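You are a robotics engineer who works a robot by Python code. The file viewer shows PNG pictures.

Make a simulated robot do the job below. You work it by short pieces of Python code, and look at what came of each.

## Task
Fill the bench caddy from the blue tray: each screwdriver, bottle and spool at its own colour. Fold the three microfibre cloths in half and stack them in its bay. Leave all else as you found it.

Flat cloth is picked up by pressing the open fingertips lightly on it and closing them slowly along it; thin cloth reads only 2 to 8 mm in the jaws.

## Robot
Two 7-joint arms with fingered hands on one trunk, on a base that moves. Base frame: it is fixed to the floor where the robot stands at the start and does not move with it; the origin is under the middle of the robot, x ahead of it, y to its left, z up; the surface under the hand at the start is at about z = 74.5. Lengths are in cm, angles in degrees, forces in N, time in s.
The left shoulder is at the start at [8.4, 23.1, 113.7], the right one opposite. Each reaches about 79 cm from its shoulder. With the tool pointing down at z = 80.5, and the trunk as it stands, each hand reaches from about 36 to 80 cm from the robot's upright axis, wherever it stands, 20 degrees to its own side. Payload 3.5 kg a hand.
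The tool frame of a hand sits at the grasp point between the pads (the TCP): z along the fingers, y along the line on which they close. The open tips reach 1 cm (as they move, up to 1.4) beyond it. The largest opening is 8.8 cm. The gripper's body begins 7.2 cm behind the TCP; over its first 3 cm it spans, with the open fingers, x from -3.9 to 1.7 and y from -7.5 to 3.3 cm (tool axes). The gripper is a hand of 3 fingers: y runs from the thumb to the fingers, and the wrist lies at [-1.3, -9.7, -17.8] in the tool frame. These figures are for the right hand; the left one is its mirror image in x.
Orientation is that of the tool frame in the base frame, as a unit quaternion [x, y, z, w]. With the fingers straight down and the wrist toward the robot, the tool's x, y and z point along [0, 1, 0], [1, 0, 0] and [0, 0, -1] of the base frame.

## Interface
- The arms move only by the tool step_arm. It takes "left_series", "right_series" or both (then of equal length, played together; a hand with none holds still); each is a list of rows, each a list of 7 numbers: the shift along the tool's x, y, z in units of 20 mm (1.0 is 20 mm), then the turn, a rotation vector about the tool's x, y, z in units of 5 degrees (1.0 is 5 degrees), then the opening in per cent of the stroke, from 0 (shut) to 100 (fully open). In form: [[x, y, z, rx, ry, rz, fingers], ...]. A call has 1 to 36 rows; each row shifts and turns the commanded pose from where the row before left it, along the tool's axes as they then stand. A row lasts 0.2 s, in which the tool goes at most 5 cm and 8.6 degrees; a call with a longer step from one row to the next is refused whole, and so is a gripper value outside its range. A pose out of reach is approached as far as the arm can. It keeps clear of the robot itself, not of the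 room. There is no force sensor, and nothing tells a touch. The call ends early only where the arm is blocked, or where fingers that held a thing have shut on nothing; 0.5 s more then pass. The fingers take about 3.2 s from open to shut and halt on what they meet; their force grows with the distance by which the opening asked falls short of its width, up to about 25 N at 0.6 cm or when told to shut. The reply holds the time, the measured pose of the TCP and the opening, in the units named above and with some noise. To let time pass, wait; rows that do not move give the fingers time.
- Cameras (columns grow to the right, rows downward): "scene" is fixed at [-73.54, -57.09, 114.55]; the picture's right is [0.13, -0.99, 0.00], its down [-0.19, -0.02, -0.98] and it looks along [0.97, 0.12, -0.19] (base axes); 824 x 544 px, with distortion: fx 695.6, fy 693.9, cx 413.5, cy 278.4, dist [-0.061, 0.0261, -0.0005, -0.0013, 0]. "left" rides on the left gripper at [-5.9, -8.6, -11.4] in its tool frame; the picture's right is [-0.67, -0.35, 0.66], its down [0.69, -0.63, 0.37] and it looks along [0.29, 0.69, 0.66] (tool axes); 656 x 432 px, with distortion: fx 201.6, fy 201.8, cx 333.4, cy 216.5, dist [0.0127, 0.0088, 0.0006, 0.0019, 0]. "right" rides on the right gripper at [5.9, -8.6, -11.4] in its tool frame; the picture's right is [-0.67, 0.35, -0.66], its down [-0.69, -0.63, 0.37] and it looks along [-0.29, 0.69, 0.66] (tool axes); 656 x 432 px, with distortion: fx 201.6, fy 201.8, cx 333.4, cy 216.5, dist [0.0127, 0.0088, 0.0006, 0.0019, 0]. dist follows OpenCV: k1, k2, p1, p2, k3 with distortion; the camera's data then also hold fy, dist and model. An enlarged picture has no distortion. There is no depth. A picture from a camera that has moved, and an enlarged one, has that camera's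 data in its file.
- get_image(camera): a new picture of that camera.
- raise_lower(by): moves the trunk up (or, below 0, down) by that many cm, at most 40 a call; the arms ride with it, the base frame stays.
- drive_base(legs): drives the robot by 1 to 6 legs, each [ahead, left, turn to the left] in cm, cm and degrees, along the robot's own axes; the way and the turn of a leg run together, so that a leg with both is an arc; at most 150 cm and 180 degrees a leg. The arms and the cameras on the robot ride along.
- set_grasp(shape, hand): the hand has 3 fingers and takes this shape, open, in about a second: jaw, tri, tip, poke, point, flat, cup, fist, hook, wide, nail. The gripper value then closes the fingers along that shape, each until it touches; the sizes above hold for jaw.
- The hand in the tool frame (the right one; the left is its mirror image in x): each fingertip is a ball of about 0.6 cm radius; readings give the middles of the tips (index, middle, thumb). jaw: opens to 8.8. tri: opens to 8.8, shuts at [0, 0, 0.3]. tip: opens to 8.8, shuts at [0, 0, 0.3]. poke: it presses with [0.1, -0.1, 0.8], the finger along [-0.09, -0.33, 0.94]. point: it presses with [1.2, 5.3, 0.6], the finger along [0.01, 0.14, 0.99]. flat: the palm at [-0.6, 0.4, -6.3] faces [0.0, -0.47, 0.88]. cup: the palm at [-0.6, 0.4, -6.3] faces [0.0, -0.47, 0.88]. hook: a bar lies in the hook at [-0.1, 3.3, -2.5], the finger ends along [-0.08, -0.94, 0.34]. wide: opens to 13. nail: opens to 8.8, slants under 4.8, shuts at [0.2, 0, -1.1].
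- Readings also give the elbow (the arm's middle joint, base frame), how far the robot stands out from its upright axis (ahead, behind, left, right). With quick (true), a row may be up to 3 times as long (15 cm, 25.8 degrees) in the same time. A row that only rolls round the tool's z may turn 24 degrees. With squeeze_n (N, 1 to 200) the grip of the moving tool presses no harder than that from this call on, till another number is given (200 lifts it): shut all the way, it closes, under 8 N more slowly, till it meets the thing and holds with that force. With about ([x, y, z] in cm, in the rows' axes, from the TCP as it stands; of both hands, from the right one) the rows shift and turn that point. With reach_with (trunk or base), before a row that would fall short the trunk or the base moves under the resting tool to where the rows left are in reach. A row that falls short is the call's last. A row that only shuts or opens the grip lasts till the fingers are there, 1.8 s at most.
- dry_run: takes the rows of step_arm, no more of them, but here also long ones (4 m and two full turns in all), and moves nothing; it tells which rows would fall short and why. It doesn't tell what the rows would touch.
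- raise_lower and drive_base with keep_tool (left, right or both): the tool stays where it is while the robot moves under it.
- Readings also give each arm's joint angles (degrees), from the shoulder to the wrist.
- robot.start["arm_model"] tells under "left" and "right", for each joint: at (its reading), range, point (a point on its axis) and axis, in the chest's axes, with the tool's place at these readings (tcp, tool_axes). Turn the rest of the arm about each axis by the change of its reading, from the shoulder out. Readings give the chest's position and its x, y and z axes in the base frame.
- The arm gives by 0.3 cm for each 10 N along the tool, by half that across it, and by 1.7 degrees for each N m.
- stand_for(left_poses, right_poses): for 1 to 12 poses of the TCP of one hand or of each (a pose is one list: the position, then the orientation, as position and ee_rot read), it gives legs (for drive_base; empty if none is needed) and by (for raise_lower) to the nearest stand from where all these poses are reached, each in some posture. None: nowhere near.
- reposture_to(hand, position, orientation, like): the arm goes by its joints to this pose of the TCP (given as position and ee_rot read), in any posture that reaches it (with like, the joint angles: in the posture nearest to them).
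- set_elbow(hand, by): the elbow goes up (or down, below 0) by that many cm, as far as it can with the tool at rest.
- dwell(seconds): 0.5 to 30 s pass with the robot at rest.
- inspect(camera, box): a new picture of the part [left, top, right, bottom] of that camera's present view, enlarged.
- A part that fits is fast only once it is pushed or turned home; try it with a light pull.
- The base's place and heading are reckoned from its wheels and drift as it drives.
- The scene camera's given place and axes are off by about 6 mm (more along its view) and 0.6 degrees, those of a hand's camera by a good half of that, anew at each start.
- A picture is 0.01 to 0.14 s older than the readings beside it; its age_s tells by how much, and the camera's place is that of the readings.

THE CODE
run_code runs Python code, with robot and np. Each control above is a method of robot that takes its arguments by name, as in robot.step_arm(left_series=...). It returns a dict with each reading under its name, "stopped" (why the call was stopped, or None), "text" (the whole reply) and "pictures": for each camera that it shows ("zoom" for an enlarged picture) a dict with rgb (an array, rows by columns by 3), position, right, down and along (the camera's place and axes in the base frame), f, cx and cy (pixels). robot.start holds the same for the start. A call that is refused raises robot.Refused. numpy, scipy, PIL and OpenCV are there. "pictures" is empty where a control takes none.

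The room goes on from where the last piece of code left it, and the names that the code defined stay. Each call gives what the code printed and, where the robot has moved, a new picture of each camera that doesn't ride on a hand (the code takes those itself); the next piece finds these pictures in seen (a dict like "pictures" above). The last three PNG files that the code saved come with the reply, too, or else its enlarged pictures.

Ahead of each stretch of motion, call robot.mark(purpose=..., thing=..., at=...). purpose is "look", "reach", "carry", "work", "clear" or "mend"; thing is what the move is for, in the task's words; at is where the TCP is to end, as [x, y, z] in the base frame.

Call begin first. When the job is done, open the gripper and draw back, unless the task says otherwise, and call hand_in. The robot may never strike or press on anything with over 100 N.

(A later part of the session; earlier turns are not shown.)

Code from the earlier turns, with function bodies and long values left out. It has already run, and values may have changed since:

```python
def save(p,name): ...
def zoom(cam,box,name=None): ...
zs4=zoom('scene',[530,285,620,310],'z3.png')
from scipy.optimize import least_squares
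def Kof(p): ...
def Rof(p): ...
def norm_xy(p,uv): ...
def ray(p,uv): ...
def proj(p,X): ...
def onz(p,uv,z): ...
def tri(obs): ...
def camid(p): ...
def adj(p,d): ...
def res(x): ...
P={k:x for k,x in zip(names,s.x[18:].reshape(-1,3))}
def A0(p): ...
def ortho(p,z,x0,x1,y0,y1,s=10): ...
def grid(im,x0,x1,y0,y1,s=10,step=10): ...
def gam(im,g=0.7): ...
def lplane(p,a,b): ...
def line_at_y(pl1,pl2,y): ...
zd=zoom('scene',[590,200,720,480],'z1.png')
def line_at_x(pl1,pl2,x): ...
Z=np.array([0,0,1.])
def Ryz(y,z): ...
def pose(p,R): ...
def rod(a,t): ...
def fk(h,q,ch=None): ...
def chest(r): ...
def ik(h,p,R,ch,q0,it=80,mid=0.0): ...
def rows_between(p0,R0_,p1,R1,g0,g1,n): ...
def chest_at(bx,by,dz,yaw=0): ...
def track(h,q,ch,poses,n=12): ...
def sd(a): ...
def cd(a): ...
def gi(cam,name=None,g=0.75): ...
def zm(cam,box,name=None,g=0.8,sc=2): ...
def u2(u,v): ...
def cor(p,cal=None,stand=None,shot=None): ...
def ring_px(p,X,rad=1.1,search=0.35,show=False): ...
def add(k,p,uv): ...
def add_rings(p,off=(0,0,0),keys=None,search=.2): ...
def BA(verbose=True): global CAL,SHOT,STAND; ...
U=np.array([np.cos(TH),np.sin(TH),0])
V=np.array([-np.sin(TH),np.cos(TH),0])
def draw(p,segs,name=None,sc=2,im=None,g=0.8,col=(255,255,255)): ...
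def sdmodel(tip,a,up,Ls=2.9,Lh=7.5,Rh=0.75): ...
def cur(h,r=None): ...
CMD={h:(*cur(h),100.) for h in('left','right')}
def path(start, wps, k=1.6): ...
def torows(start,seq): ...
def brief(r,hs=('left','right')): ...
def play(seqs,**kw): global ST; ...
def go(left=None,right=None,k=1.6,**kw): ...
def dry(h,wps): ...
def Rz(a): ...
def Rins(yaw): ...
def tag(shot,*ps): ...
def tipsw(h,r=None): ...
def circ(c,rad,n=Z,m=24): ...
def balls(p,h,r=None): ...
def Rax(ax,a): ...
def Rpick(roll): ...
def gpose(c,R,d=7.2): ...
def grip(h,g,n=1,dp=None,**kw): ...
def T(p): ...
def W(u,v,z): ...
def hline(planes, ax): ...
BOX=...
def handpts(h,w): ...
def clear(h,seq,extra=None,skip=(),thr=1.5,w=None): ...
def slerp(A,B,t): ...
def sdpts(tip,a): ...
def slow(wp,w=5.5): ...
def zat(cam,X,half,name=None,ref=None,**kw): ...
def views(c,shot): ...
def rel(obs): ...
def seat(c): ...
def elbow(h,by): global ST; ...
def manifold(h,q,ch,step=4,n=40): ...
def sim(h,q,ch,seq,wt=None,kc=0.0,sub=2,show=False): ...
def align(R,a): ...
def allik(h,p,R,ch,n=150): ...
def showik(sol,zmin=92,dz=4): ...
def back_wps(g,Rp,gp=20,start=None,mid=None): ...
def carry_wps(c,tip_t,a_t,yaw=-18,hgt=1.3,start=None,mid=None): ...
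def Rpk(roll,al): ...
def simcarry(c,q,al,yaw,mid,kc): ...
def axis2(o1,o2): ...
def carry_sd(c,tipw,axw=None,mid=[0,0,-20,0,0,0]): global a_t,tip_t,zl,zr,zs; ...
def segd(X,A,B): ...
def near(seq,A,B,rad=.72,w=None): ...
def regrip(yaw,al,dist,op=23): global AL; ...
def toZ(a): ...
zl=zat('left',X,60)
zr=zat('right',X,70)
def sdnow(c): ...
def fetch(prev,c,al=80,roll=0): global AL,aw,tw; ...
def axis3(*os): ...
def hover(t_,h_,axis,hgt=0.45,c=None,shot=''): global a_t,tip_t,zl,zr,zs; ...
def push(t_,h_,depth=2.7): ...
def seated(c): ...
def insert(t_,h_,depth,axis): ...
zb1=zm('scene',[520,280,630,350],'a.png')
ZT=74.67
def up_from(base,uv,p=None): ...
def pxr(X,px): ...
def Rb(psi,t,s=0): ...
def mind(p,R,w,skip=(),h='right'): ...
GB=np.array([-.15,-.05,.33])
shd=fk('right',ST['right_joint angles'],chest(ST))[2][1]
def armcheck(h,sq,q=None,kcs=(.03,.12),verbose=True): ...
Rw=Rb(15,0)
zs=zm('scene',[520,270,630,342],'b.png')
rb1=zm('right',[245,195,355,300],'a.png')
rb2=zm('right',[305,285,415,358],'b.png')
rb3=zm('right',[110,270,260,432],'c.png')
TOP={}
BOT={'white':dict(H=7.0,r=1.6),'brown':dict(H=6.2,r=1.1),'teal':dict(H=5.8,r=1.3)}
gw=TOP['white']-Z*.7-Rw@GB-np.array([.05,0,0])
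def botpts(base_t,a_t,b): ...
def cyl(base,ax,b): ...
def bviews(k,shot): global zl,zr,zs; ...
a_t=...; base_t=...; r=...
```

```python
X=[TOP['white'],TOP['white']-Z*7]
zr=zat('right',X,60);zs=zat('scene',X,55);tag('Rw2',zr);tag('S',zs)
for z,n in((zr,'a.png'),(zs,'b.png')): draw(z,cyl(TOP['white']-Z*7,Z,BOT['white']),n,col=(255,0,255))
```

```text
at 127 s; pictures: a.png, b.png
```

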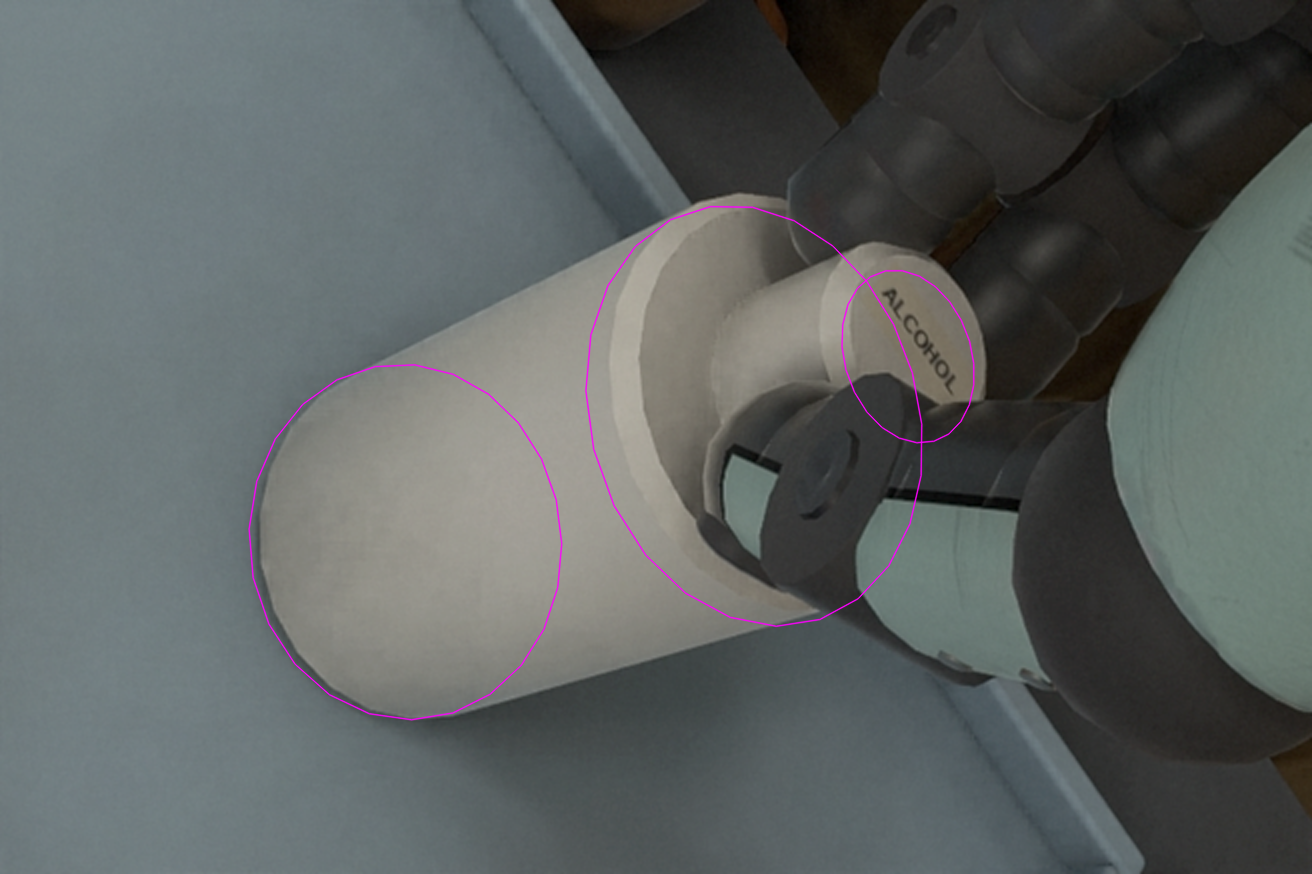

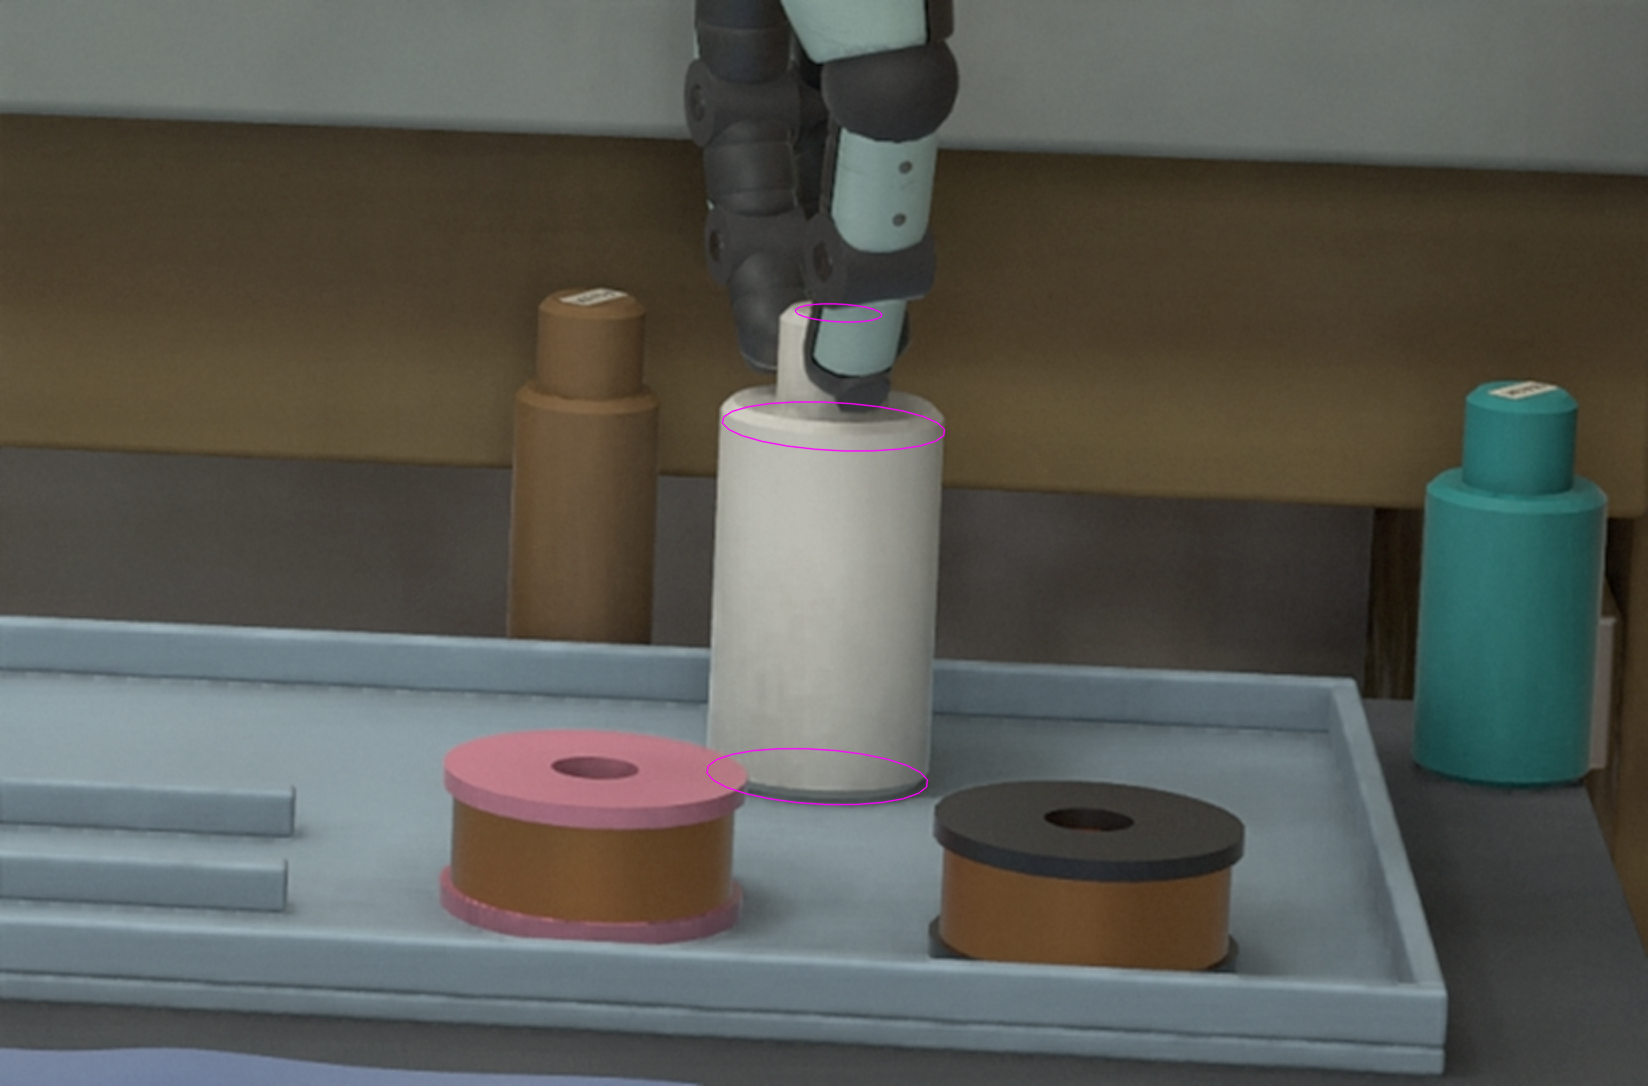

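```python
p,R=cur('right');a_t=R.T@-Z;base_t=R.T@(TOP['white']-Z*6.9+U*.08-p)
Rw2=align(Rb(85,0),a_t);pe=P['w_white']+Z*.9-Rw2@base_t;p0=CMD['right'][0]
wp2=slow([(p0+Z*3,Rw,0,1.3),(W(75.5,-52,87.2),slerp(Rw,Rw2,.4),0),(W(75,-29,87.4),slerp(Rw,Rw2,.97),0),(pe+Z*.6,Rw2,0,1.5),(pe,Rw2,0,1)])
sq=path(CMD['right'],wp2);clear('right',sq[4:],botpts(base_t+a_t*-1.1,a_t,BOT['white']),thr=1.2,skip=('white',),w=1.6);armcheck('right',sq)
robot.mark(purpose='carry',thing='white bottle',at=[float(a) for a in pe-Z*4.2])
r=go(right=wp2);print(r['right_fingertips']);bviews('white','w1')
```

```text
clear right 18 {'block': (0.88, 'obj0', 17)}
  kc 0.03 q [117.  62. -98.  79. -57.  65. 105.] elb [ 50. -52. 109.] minz 108 minv -61 |q6|min 46 step 4 err 0.00
  kc 0.12 q [106.  62. -80.  79. -73.  73. 110.] elb [ 50. -53. 105.] minz 105 minv -62 |q6|min 47 step 4 err 0.00
t=131.7 stopped=None
 right p=[ 74.15 -27.44  86.17] err=[-0.06 -0.   -0.03] rot=[ 0.04 -0.02 -0.2 ] w=0.82 q=[ 124.   62. -109.   80.  -47.   60.  101.] elbow=[49.4, -51.4, 111.0] 
 chest [19.21, -13.6, 100.1]
[[0.5, 1.15, 0.29], [-0.97, 1.0, 0.29], [0.12, -1.11, 0.25]]
at 132 s; pictures: scene, a.png, b.png, c.png
```

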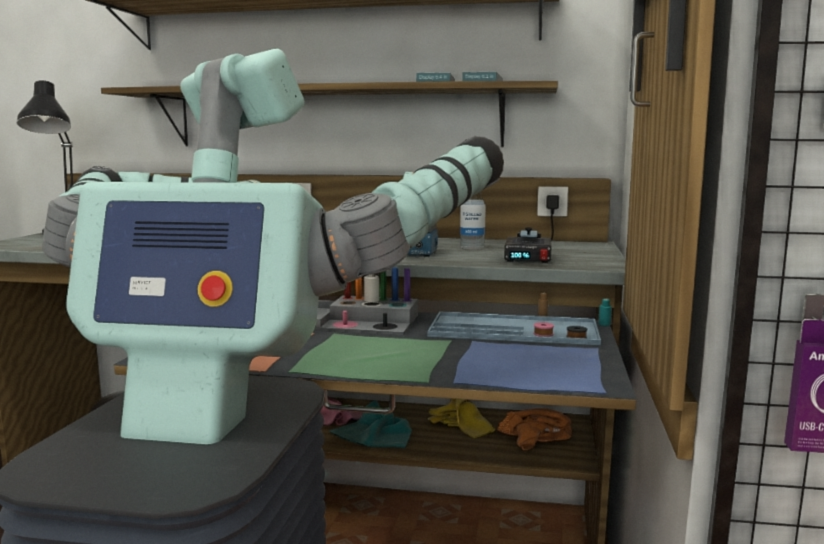

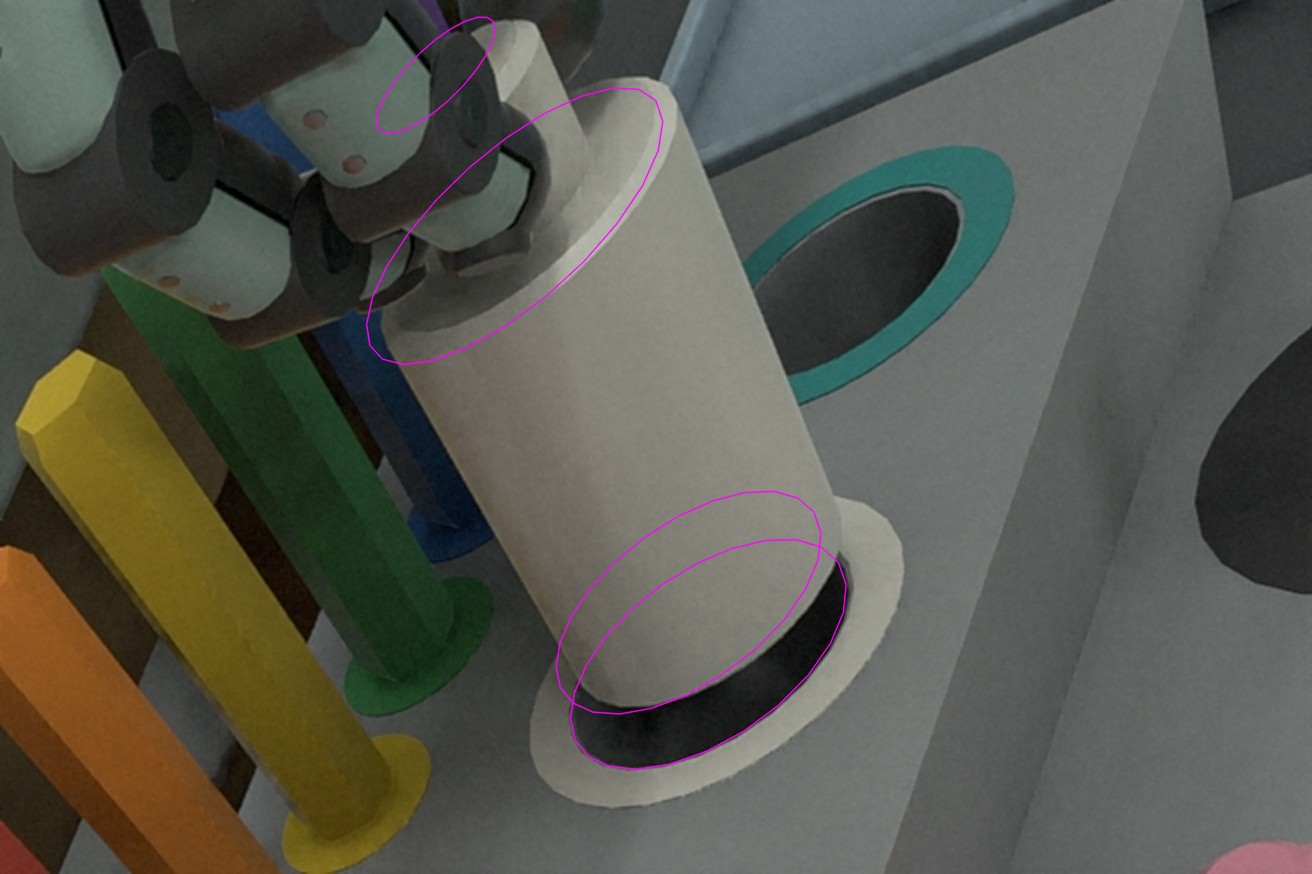

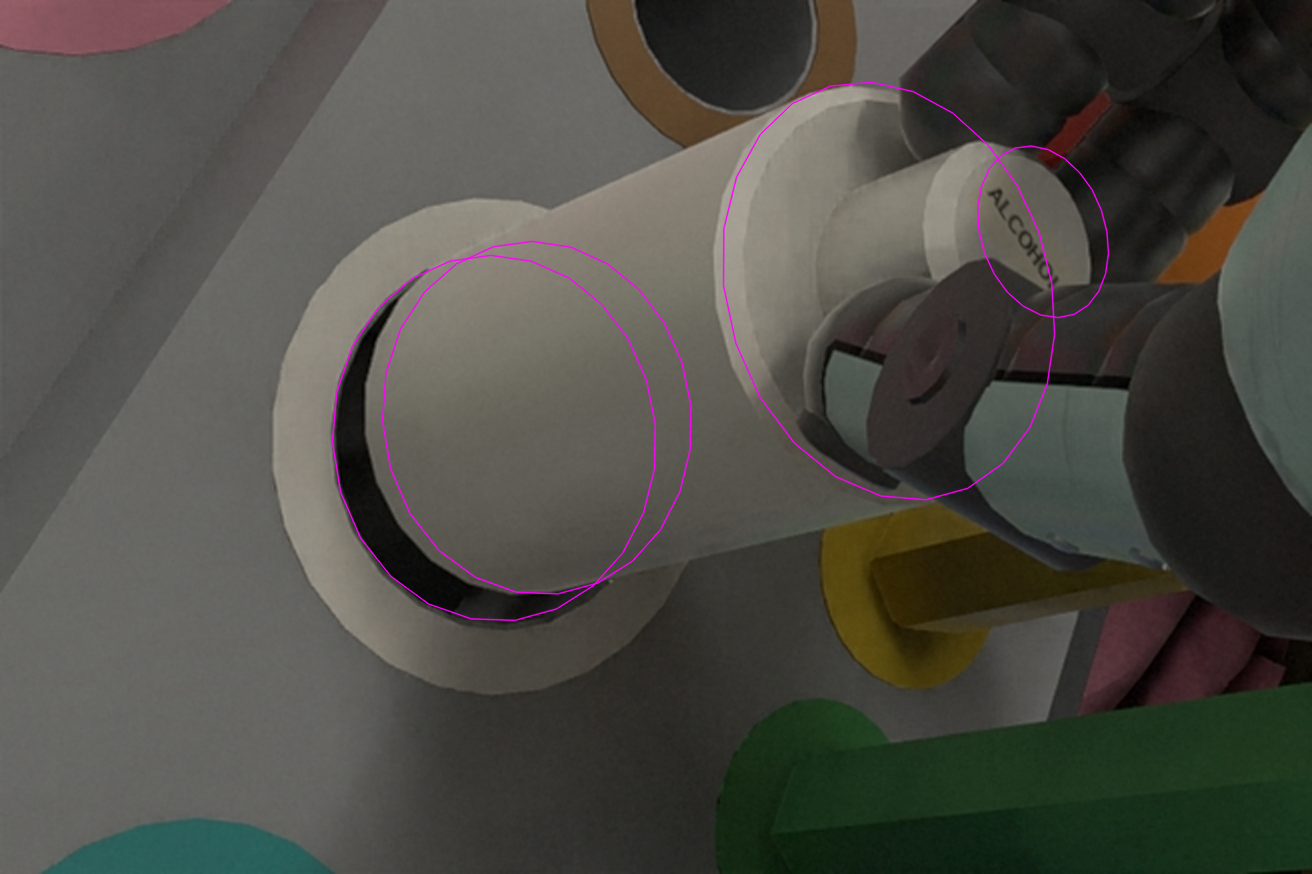

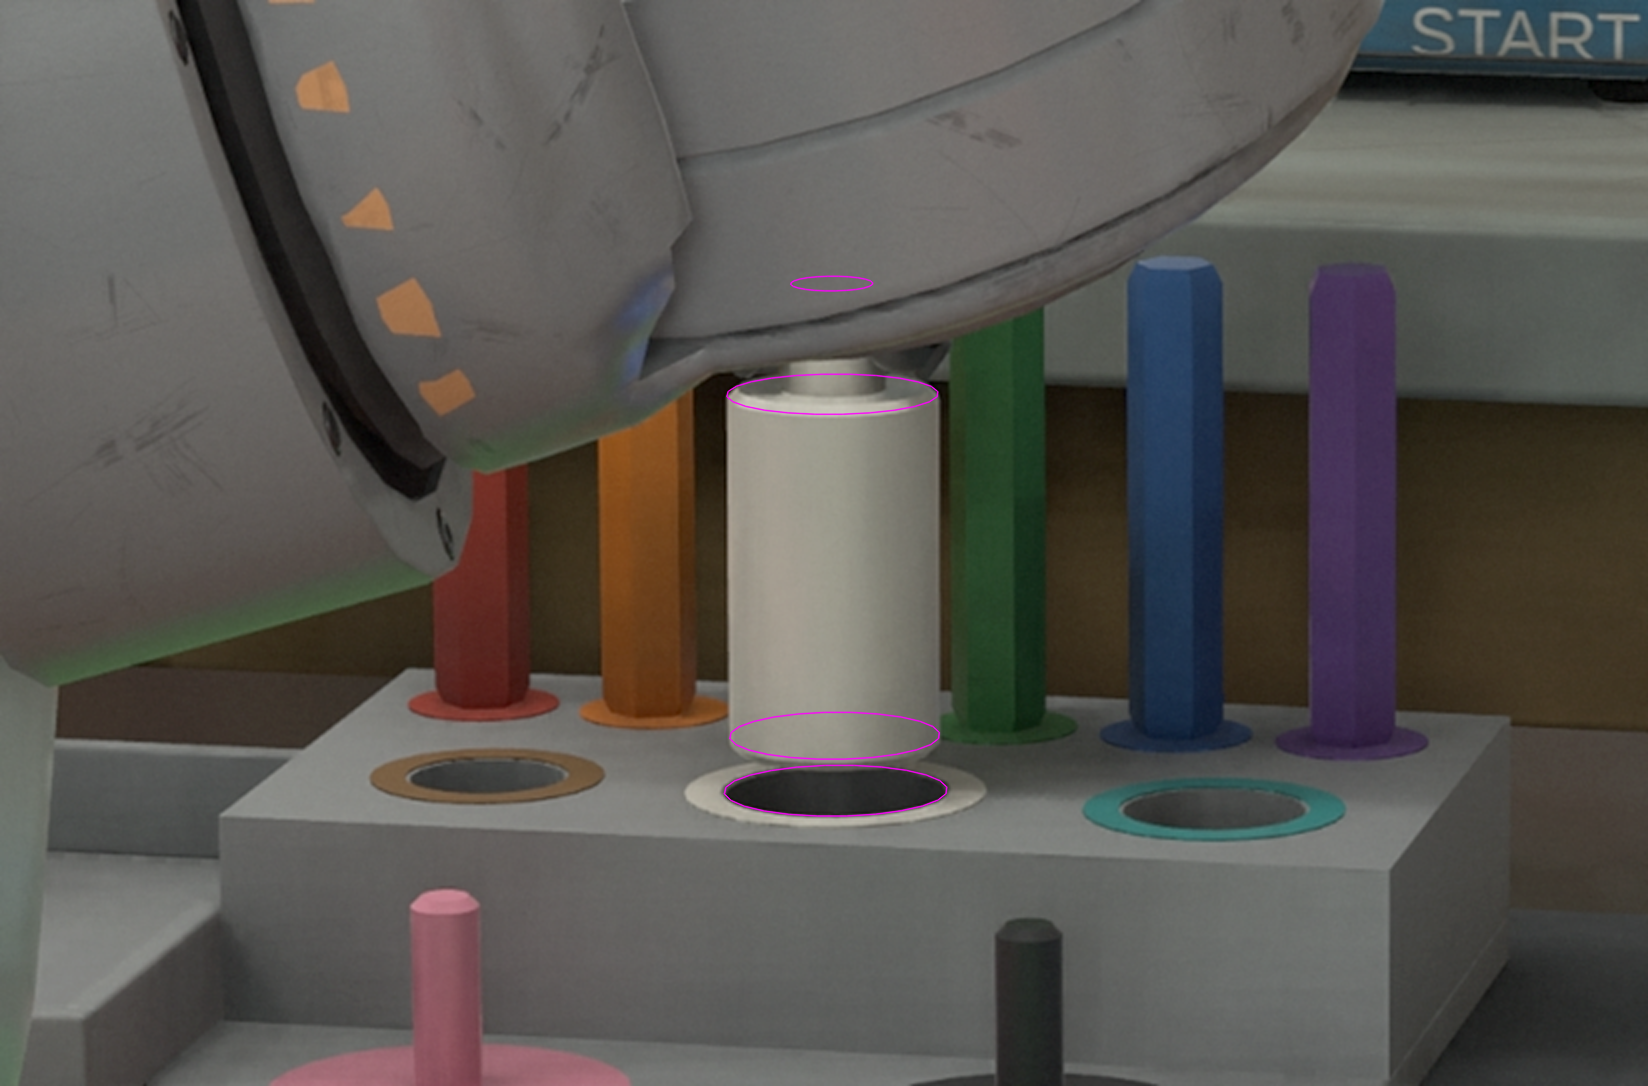

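```python
def fitcyl(obs,r,c0):
    rays=[ray(cor(p),u2(*uv)) for p,uvs in obs for uv in uvs]
    def f(x):
        c=np.array([x[0],x[1],c0[2]]);a=np.array([x[2],x[3],1]);a/=np.linalg.norm(a);out=[]
        for o,d in rays:
            n=np.cross(a,d);n/=np.linalg.norm(n);out.append(abs((o-c)@n)-r)
        return np.array(out)
    s=least_squares(f,[c0[0],c0[1],0,0]);a=np.array([s.x[2],s.x[3],1]);a/=np.linalg.norm(a);c=np.array([s.x[0],s.x[1],c0[2]])
    print('cyl',c,'off',T(c-c0),'tilt',np.degrees(T(a)[:2]),'res',s.fun);return c,a
c_,ax=fitcyl([(zl,[(400,363),(555,640),(690,130),(830,480)]),(zr,[(755,118),(550,210),(900,512),(630,572)]),(zs,[(727.5,420),(729.5,730),(940,420),(940,730)])],1.6,P['w_white'])
def height_on(c,a,rad,p,uv):
    o,d=ray(cor(p),u2(*uv));dh=d-a*(d@a);dh/=np.linalg.norm(dh);c2=c-dh*rad
    t=np.linalg.lstsq(np.c_[a,-d],o-c2,rcond=None)[0];return t[0]
hb=height_on(c_,ax,1.45,zs,(835,769));print('bottom above block',hb)
def lower(c_,ax,hb,well,depth,v=.7):
    p,R,g=CMD['right'];Q=toZ(ax);bs=c_+ax*hb;p2=well+Q@(p-bs);R2_=Q@R
    return go(right=[(p2+Z*min(hb,.75),R2_,g,0.35,2),(p2-Z*0.5,R2_,g,0.4),(p2-Z*depth,R2_,g,v)],k=.8)
r=lower(c_,ax,hb,P['w_white'],3.25);print(r['right_fingertips'])
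z=zat('left',[P['w_white'],P['w_white']+Z*5],60,'a.png')
```

```text
cyl [ 74.12 -27.49  78.68] off [-0.28 -0.08  0.  ] tilt [ 1.12 -0.21] res [-0.03  0.    0.02  0.03 -0.04 -0.04  0.03  0.02  0.05  0.02 -0.04 -0.02]
bottom above block 0.7042277241645074
t=133.8 stopped=None
 right p=[ 74.34 -27.32  82.24] err=[-0.01  0.01 -0.  ] rot=[-0.13 -0.15 -0.2 ] w=0.82 q=[ 120.   60. -109.   81.  -47.   54.  101.] elbow=[50.0, -51.4, 109.2] 
 chest [19.21, -13.59, 100.1]
[[0.5, 1.15, 0.29], [-0.97, 1.0, 0.29], [0.12, -1.11, 0.25]]
at 134 s; pictures: scene, a.png
```

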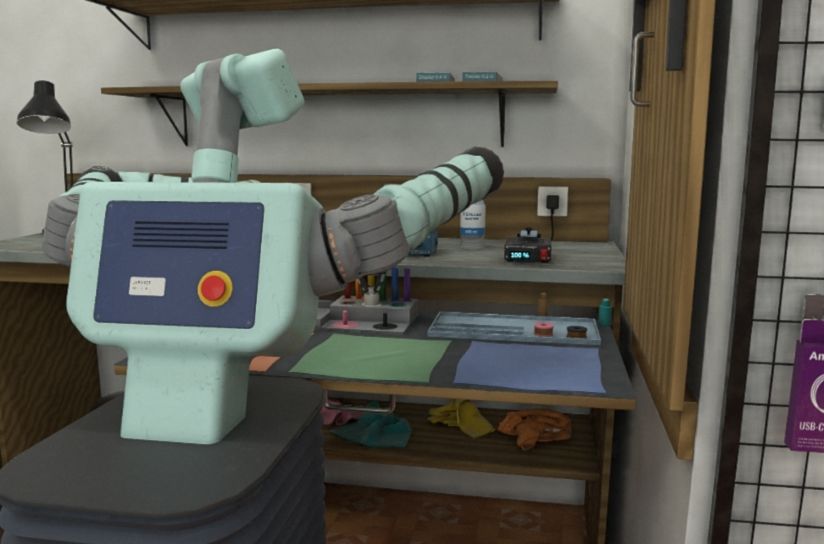

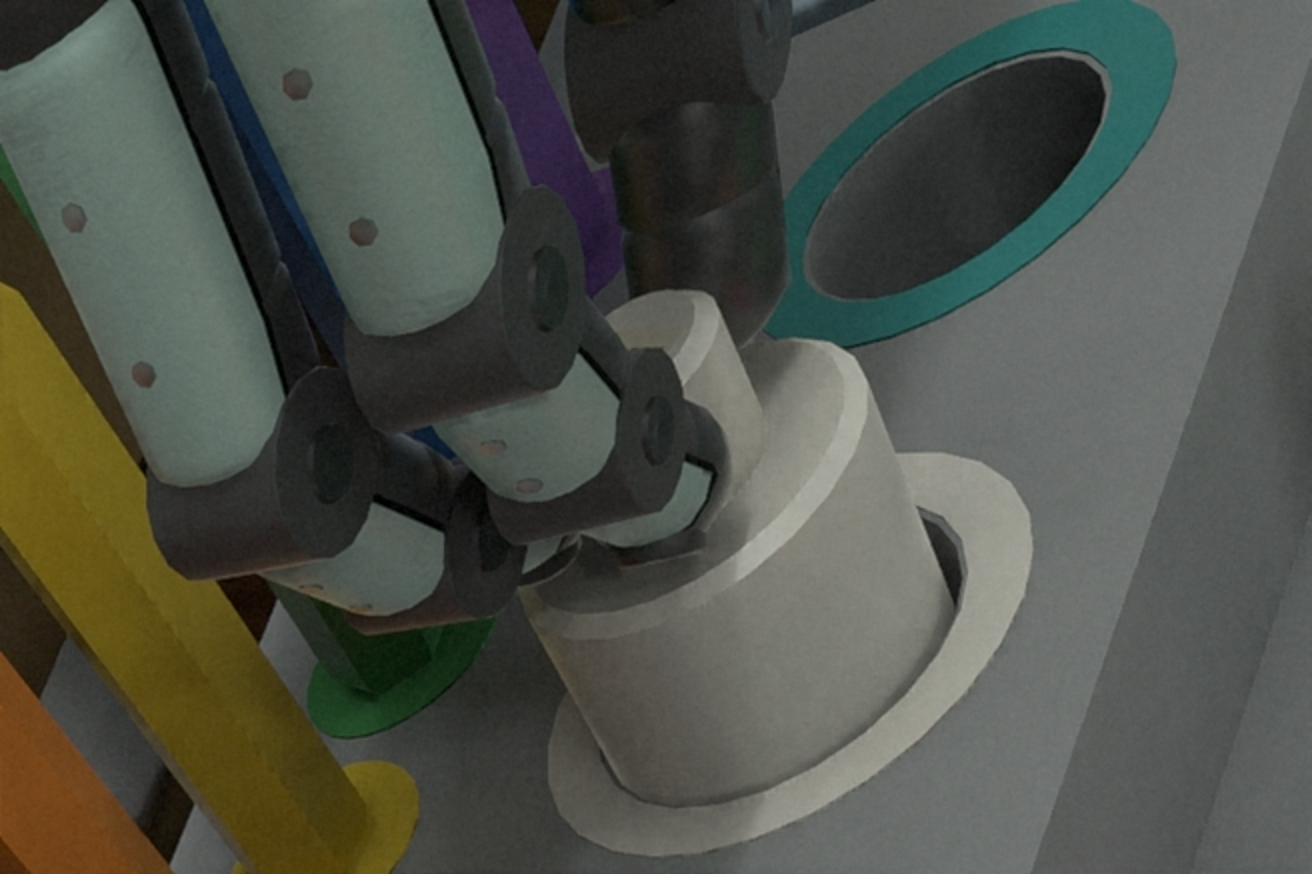

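```python
t=T(P['w_white']);BOX['white']=([t[0]-1.6,t[1]-1.6,74],[t[0]+1.6,t[1]+1.6,80.8]);BOX['whitecap']=([t[0]-.8,t[1]-.8,74],[t[0]+.8,t[1]+.8,82.3])
BOX['spools']=([67.1,-70.6,74],[73,-59.6,77.1])
for zc in(78.4,):
    for psi in(60,70,80,90):
        for t in(35,40,45,50):
            R=Rb(psi,t);p=TOP['brown']*[1,1,0]+Z*zc-R@GB
            print(psi,t,mind(p,R,3.2,skip=('brown',)),mind(p+Z*1.4-U*.4,R,2.0,skip=('brown',)),'reach %.1f'%np.linalg.norm(p+Z*1.4+R@[-1.27,-9.68,-17.78]-shd))
for psi in(70,90,110):
    R=Rb(psi,45)
    for dz in(2.3,2.0):
        p=P['w_brown']+Z*(78.4-74.76-dz)-R@GB;print('well',psi,dz,mind(p,R,3.0))
```

```text
60 35 (0.75, 'slab', 'midPM') (-0.09, 'slab', 'midP') reach 53.6
60 40 (1.12, 'slab', 'midPM') (0.17, 'slab', 'midP') reach 52.4
60 45 (1.28, 'slab', 'midP') (0.43, 'slab', 'midP') reach 51.3
60 50 (1.48, 'slab', 'midP') (0.7, 'slab', 'midP') reach 50.3
70 35 (1.12, 'slab', 'midP') (0.52, 'slab', 'midP') reach 55.5
70 40 (1.32, 'slab', 'midP') (0.79, 'slab', 'midP') reach 54.3
70 45 (1.55, 'slab', 'midP') (1.07, 'slab', 'midP') reach 53.3
70 50 (1.8, 'slab', 'midP') (1.34, 'slab', 'midP') reach 52.3
80 35 (1.47, 'slab', 'midP') (1.16, 'slab', 'midP') reach 57.6
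80 40 (1.73, 'slab', 'midP') (1.44, 'slab', 'midP') reach 56.6
80 45 (1.96, 'trayB', 'idx') (1.72, 'slab', 'midD') reach 55.6
80 50 (1.95, 'trayB', 'idx') (1.8, 'slab', 'midD') reach 54.7
90 35 (1.79, 'trayB', 'idx') (1.79, 'slab', 'midP') reach 59.9
90 40 (1.77, 'trayB', 'idx') (1.89, 'slab', 'midD') reach 59.0
90 45 (1.75, 'trayB', 'idx') (1.97, 'slab', 'midD') reach 58.1
90 50 (1.73, 'trayB', 'idx') (2.06, 'slab', 'midD') reach 57.3
well 70 2.3 (0.24, 'block', 'idx')
well 70 2.0 (0.54, 'block', 'idx')
well 90 2.3 (0.24, 'block', 'idx')
well 90 2.0 (0.54, 'block', 'idx')
well 110 2.3 (-0.11, 'whitecap', 'thM')
well 110 2.0 (0.06, 'whitecap', 'thM')
at 134 s; pictures: none, as the robot has not moved
```

```python
Rbr=Rb(78,42);GBb=np.array([-.15,-.05,.2]);gb=TOP['brown']*[1,1,0]+Z*78.35-Rbr@GBb
p0,R0_,_=CMD['right']
wp1=slow([(p0+Z*2.6,R0_,32,1.3),(W(73.5,-34,86.5),slerp(R0_,Rbr,.3),40),(gb-Rbr[:,2]*8+V*3,Rbr,40),(gb-Rbr[:,2]*4.2,Rbr,40,1.5)])
sq=path((p0,R0_,32),wp1+[(gb,Rbr,40,.8)]);clear('right',sq,thr=1.2);o=armcheck('right',sq)
a_t=Rbr.T@-Z;base_t=Rbr.T@(TOP['brown']-Z*6.2-gb)
def bottle_wps(k,start,psi2,t,lift):
    p0,R0_,_=start;R2_=align(Rb(psi2,t),a_t);pe=P['w_'+k]+Z*.9-R2_@base_t;zt=pe[2]+1.2
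    v1=T(pe)[1]
    return slow(lift+[(W(76,-50,zt),slerp(R0_,R2_,.5),0),(W(70.3 if k=='brown' else 74,-33 if k=='brown' else -38,zt+.3),slerp(R0_,R2_,.9),0)]+([(W(70.6,-20.5,zt+.3),R2_,0,2)] if k=='brown' else [])+[(pe+Z*.5,R2_,0,1.3),(pe,R2_,0,1)])
for psi2 in(85,95):
    wp2=bottle_wps('brown',(gb,Rbr,0),psi2,42,[(gb+Z*1.7-U*.3,Rbr,0,.8),(gb+Z*3-U*4,Rbr,0,1.5)])
    sq2=path((gb,Rbr,0),wp2);clear('right',sq2[1:],botpts(base_t-a_t*.8,a_t,BOT['brown']),thr=1.2,skip=('brown',),w=2.0);armcheck('right',sq2+path(sq2[-1],[(sq2[-1][0]-Z*3,None,0,.6)]),o[0][0][-1])
```

```text
clear right 25 {'white': (0.62, 'th', 0), 'brown': (0.36, 'th', 21), 'whitecap': (0.47, 'th', 0)}
  kc 0.03 q [ 84.  81. -86.  50. -27.  54.  29.] elb [ 42. -62. 101.] minz 101 minv -63 |q6|min 41 step 9 err 0.00
  kc 0.12 q [ 75.  80. -68.  50. -43.  57.  35.] elb [ 41. -62.  99.] minz 99 minv -63 |q6|min 43 step 9 err 0.00
clear right 28 {'table': (0.54, 'obj0', 0), 'block': (0.92, 'obj0', 27), 'trayB': (0.53, 'obj0', 0)}
  kc 0.03 q [  85.   61.  -66.  111. -144.   49.  154.] elb [ 49. -55.  96.] minz 96 minv -64 |q6|min 21 step 18 err 0.00
  kc 0.12 q [  69.   51.  -44.  110. -149.   65.  135.] elb [ 47. -54.  89.] minz 89 minv -64 |q6|min 23 step 16 err 0.00
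clear right 28 {'table': (0.54, 'obj0', 0), 'block': (0.92, 'obj0', 27), 'trayB': (0.53, 'obj0', 0)}
  kc 0.03 q [  91.   64.  -75.  108. -124.   35.  142.] elb [ 49. -56.  99.] minz 99 minv -63 |q6|min 22 step 12 err 0.00
  kc 0.12 q [  76.   58.  -53.  108. -129.   49.  128.] elb [ 48. -56.  93.] minz 93 minv -64 |q6|min 26 step 12 err 0.00
at 134 s; pictures: none, as the robot has not moved
```

```python
robot.mark(purpose='clear',thing='white bottle',at=[float(a) for a in wp1[0][0]])
grip('right',32,1)
robot.mark(purpose='reach',thing='brown bottle',at=[float(a) for a in gb])
r=go(right=wp1);print(r['right_fingertips'])
X=[TOP['brown'],TOP['brown']-Z*6.2,CMD['right'][0]]
zr=zat('right',X,70);zs=zat('scene',X,60);tag('Rb1',zr);tag('S',zs)
for z,n in((zr,'a.png'),(zs,'b.png')): draw(z,cyl(TOP['brown']-Z*6.2,Z,BOT['brown'])+balls(z,'right'),n,col=(255,0,255))
z=zat('left',[P['w_white'],P['w_white']+Z*5],90,'c.png')
```

```text
t=135.1 stopped=None
 right p=[ 74.35 -27.28  82.19] err=[ 0.    0.05 -0.05] rot=[-0.13 -0.15 -0.09] w=2.64 q=[ 120.   60. -109.   81.  -47.   54.  101.] elbow=[50.1, -51.4, 109.2] 
 chest [19.2, -13.6, 100.1]
t=139.9 stopped=None
 right p=[ 78.36 -64.68  81.54] err=[0.01 0.01 0.02] rot=[-0.01  0.2   0.05] w=3.35 q=[  96.   90. -101.   64.  -21.   48.   32.] elbow=[38.5, -63.6, 104.8] 
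 chest [19.18, -13.7, 100.06]
[[0.5, 2.39, 0.37], [-0.9, 2.28, 0.35], [-0.06, -2.36, 0.27]]
at 140 s; pictures: scene, a.png, b.png, c.png
```

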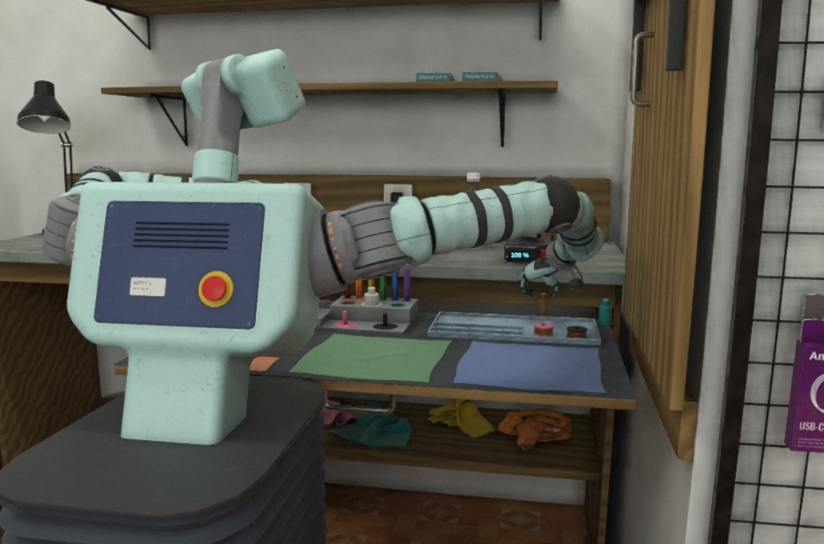

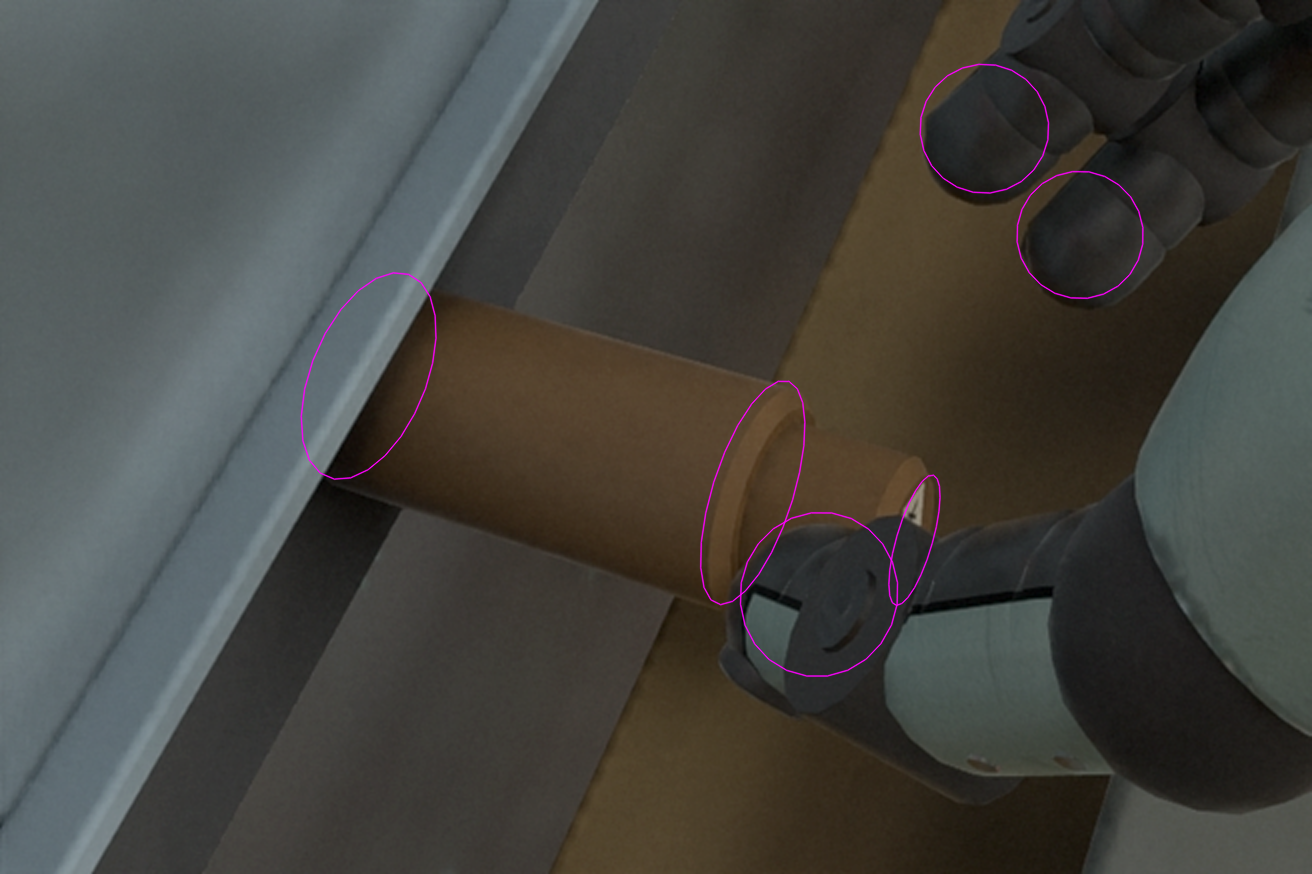

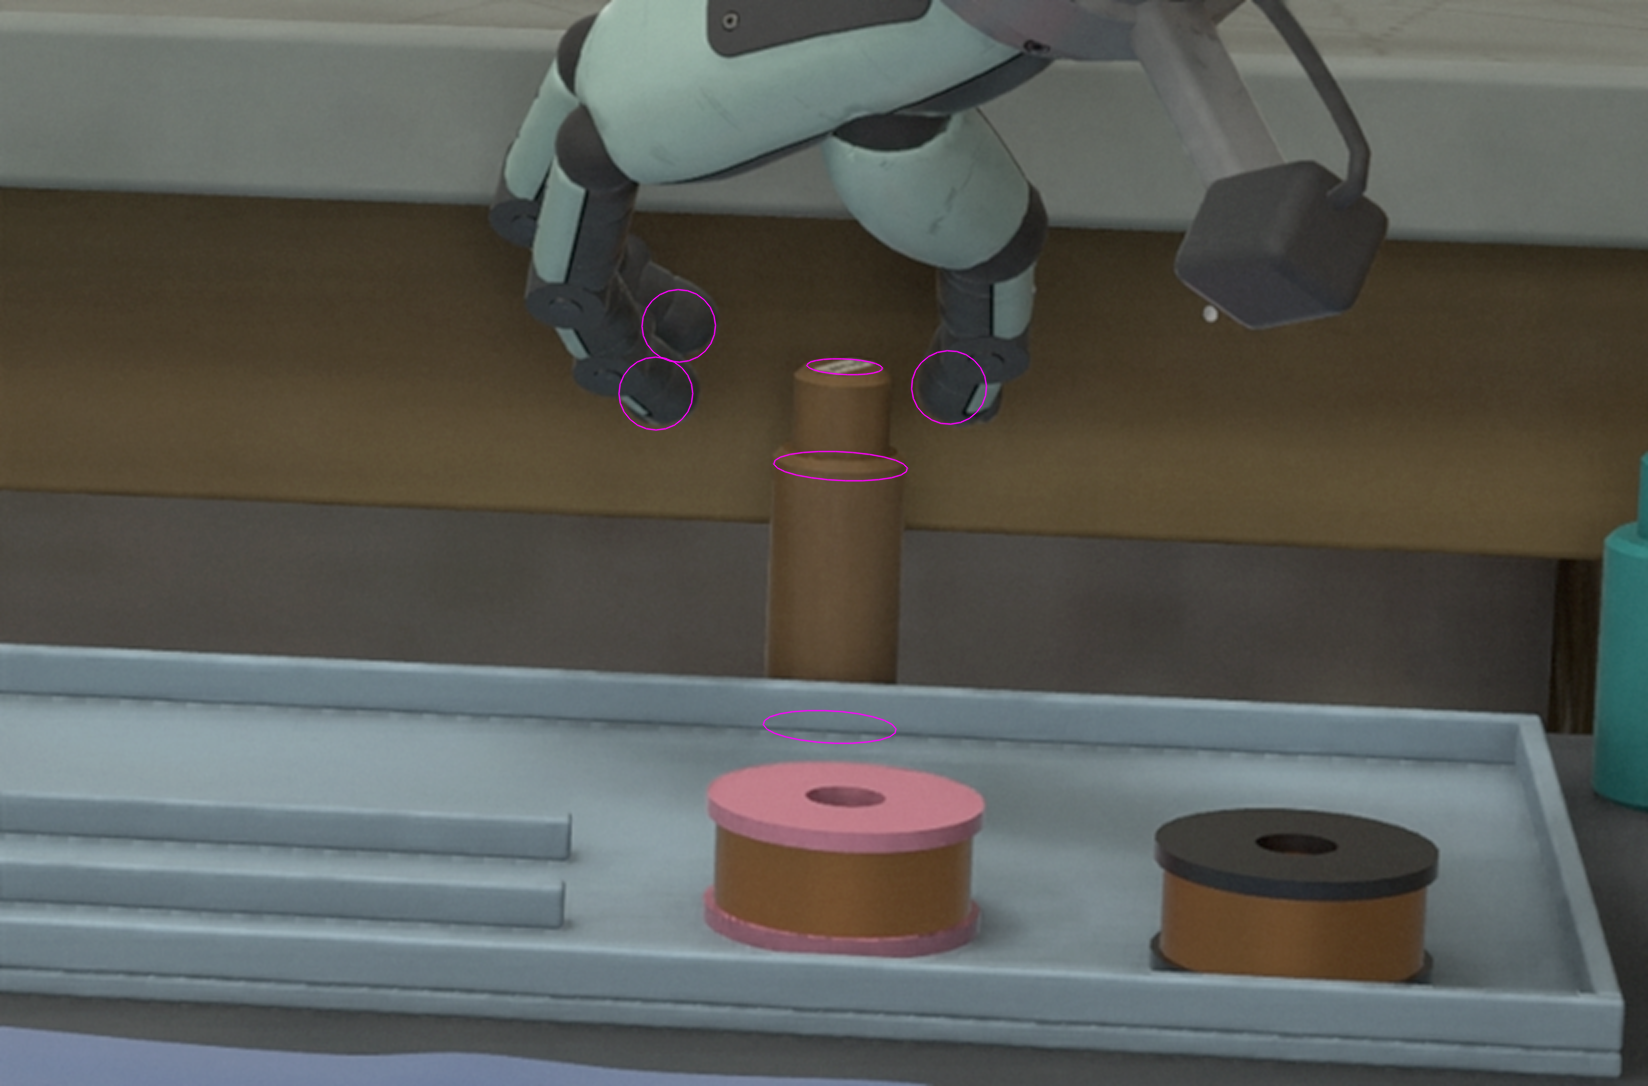

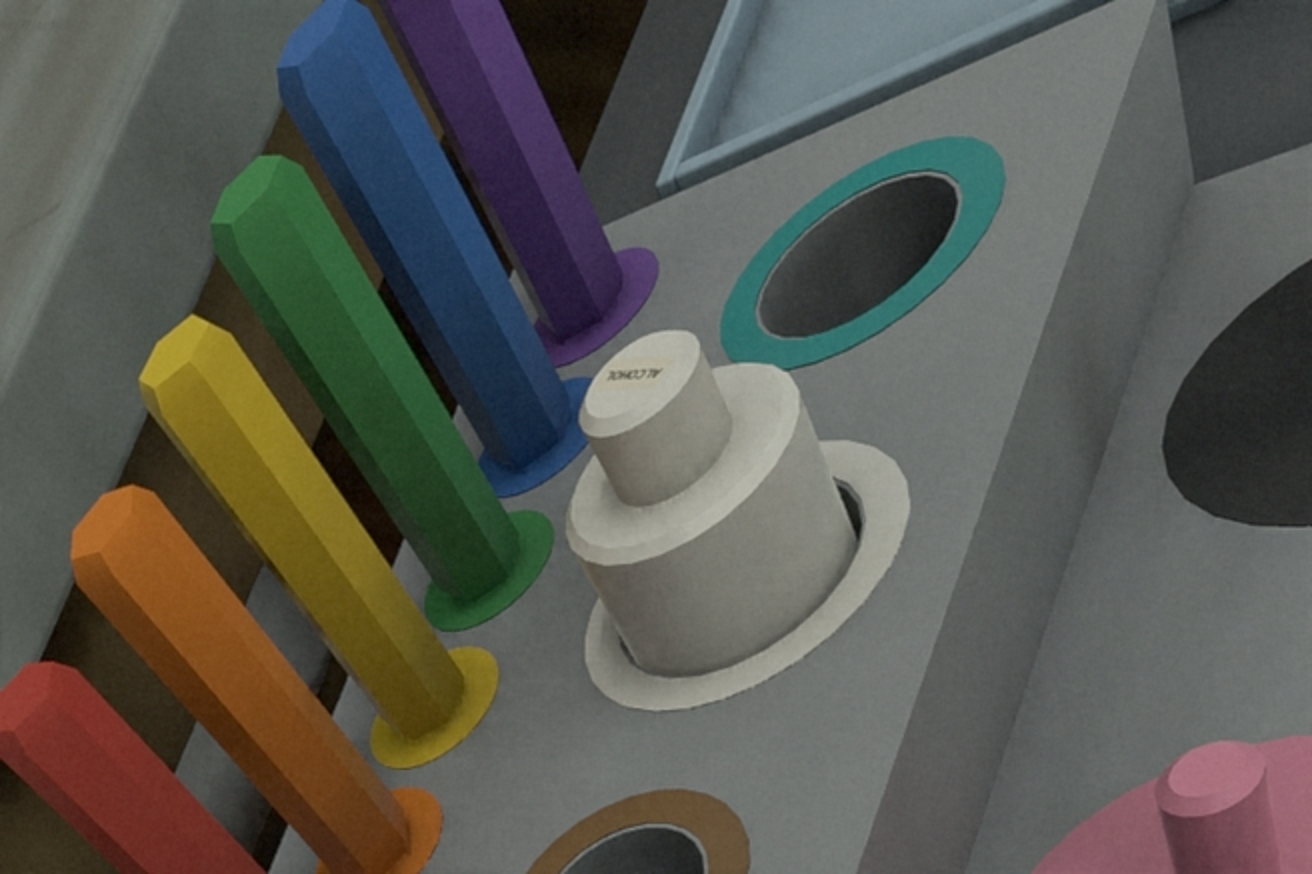

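```python
r=go(right=[(gb,Rbr,38,.9)],k=1.0)
r=grip('right',0,2,squeeze_n=7);print(r['right_fingertips'])
X=[TOP['brown'],TOP['brown']-Z*6.2]
zr=zat('right',X,70);zs=zat('scene',X,60);tag('Rb2',zr);tag('S',zs)
for z,n in((zr,'a.png'),(zs,'b.png')): draw(z,cyl(TOP['brown']-Z*6.2,Z,BOT['brown']),n,col=(255,0,255))
```

```text
t=141.8 stopped=None
 right p=[ 81.09 -65.4   78.45] err=[0.02 0.   0.05] rot=[ 0.11 -0.07 -0.01] w=3.35 q=[ 91.  81. -98.  50. -18.  54.  25.] elbow=[42.1, -61.9, 101.7] 
 chest [19.18, -13.69, 100.06]
t=143.5 stopped=None
 right p=[ 81.1  -65.44  78.44] err=[ 0.03 -0.04  0.04] rot=[ 0.11 -0.07 -0.01] w=1.70 q=[ 91.  81. -98.  50. -18.  54.  25.] elbow=[42.1, -61.9, 101.7] 
 chest [19.19, -13.7, 100.05]
[[0.48, 1.45, 0.3], [-1.03, 1.46, 0.29], [0.15, -1.47, 0.22]]
at 143 s; pictures: scene, a.png, b.png
```

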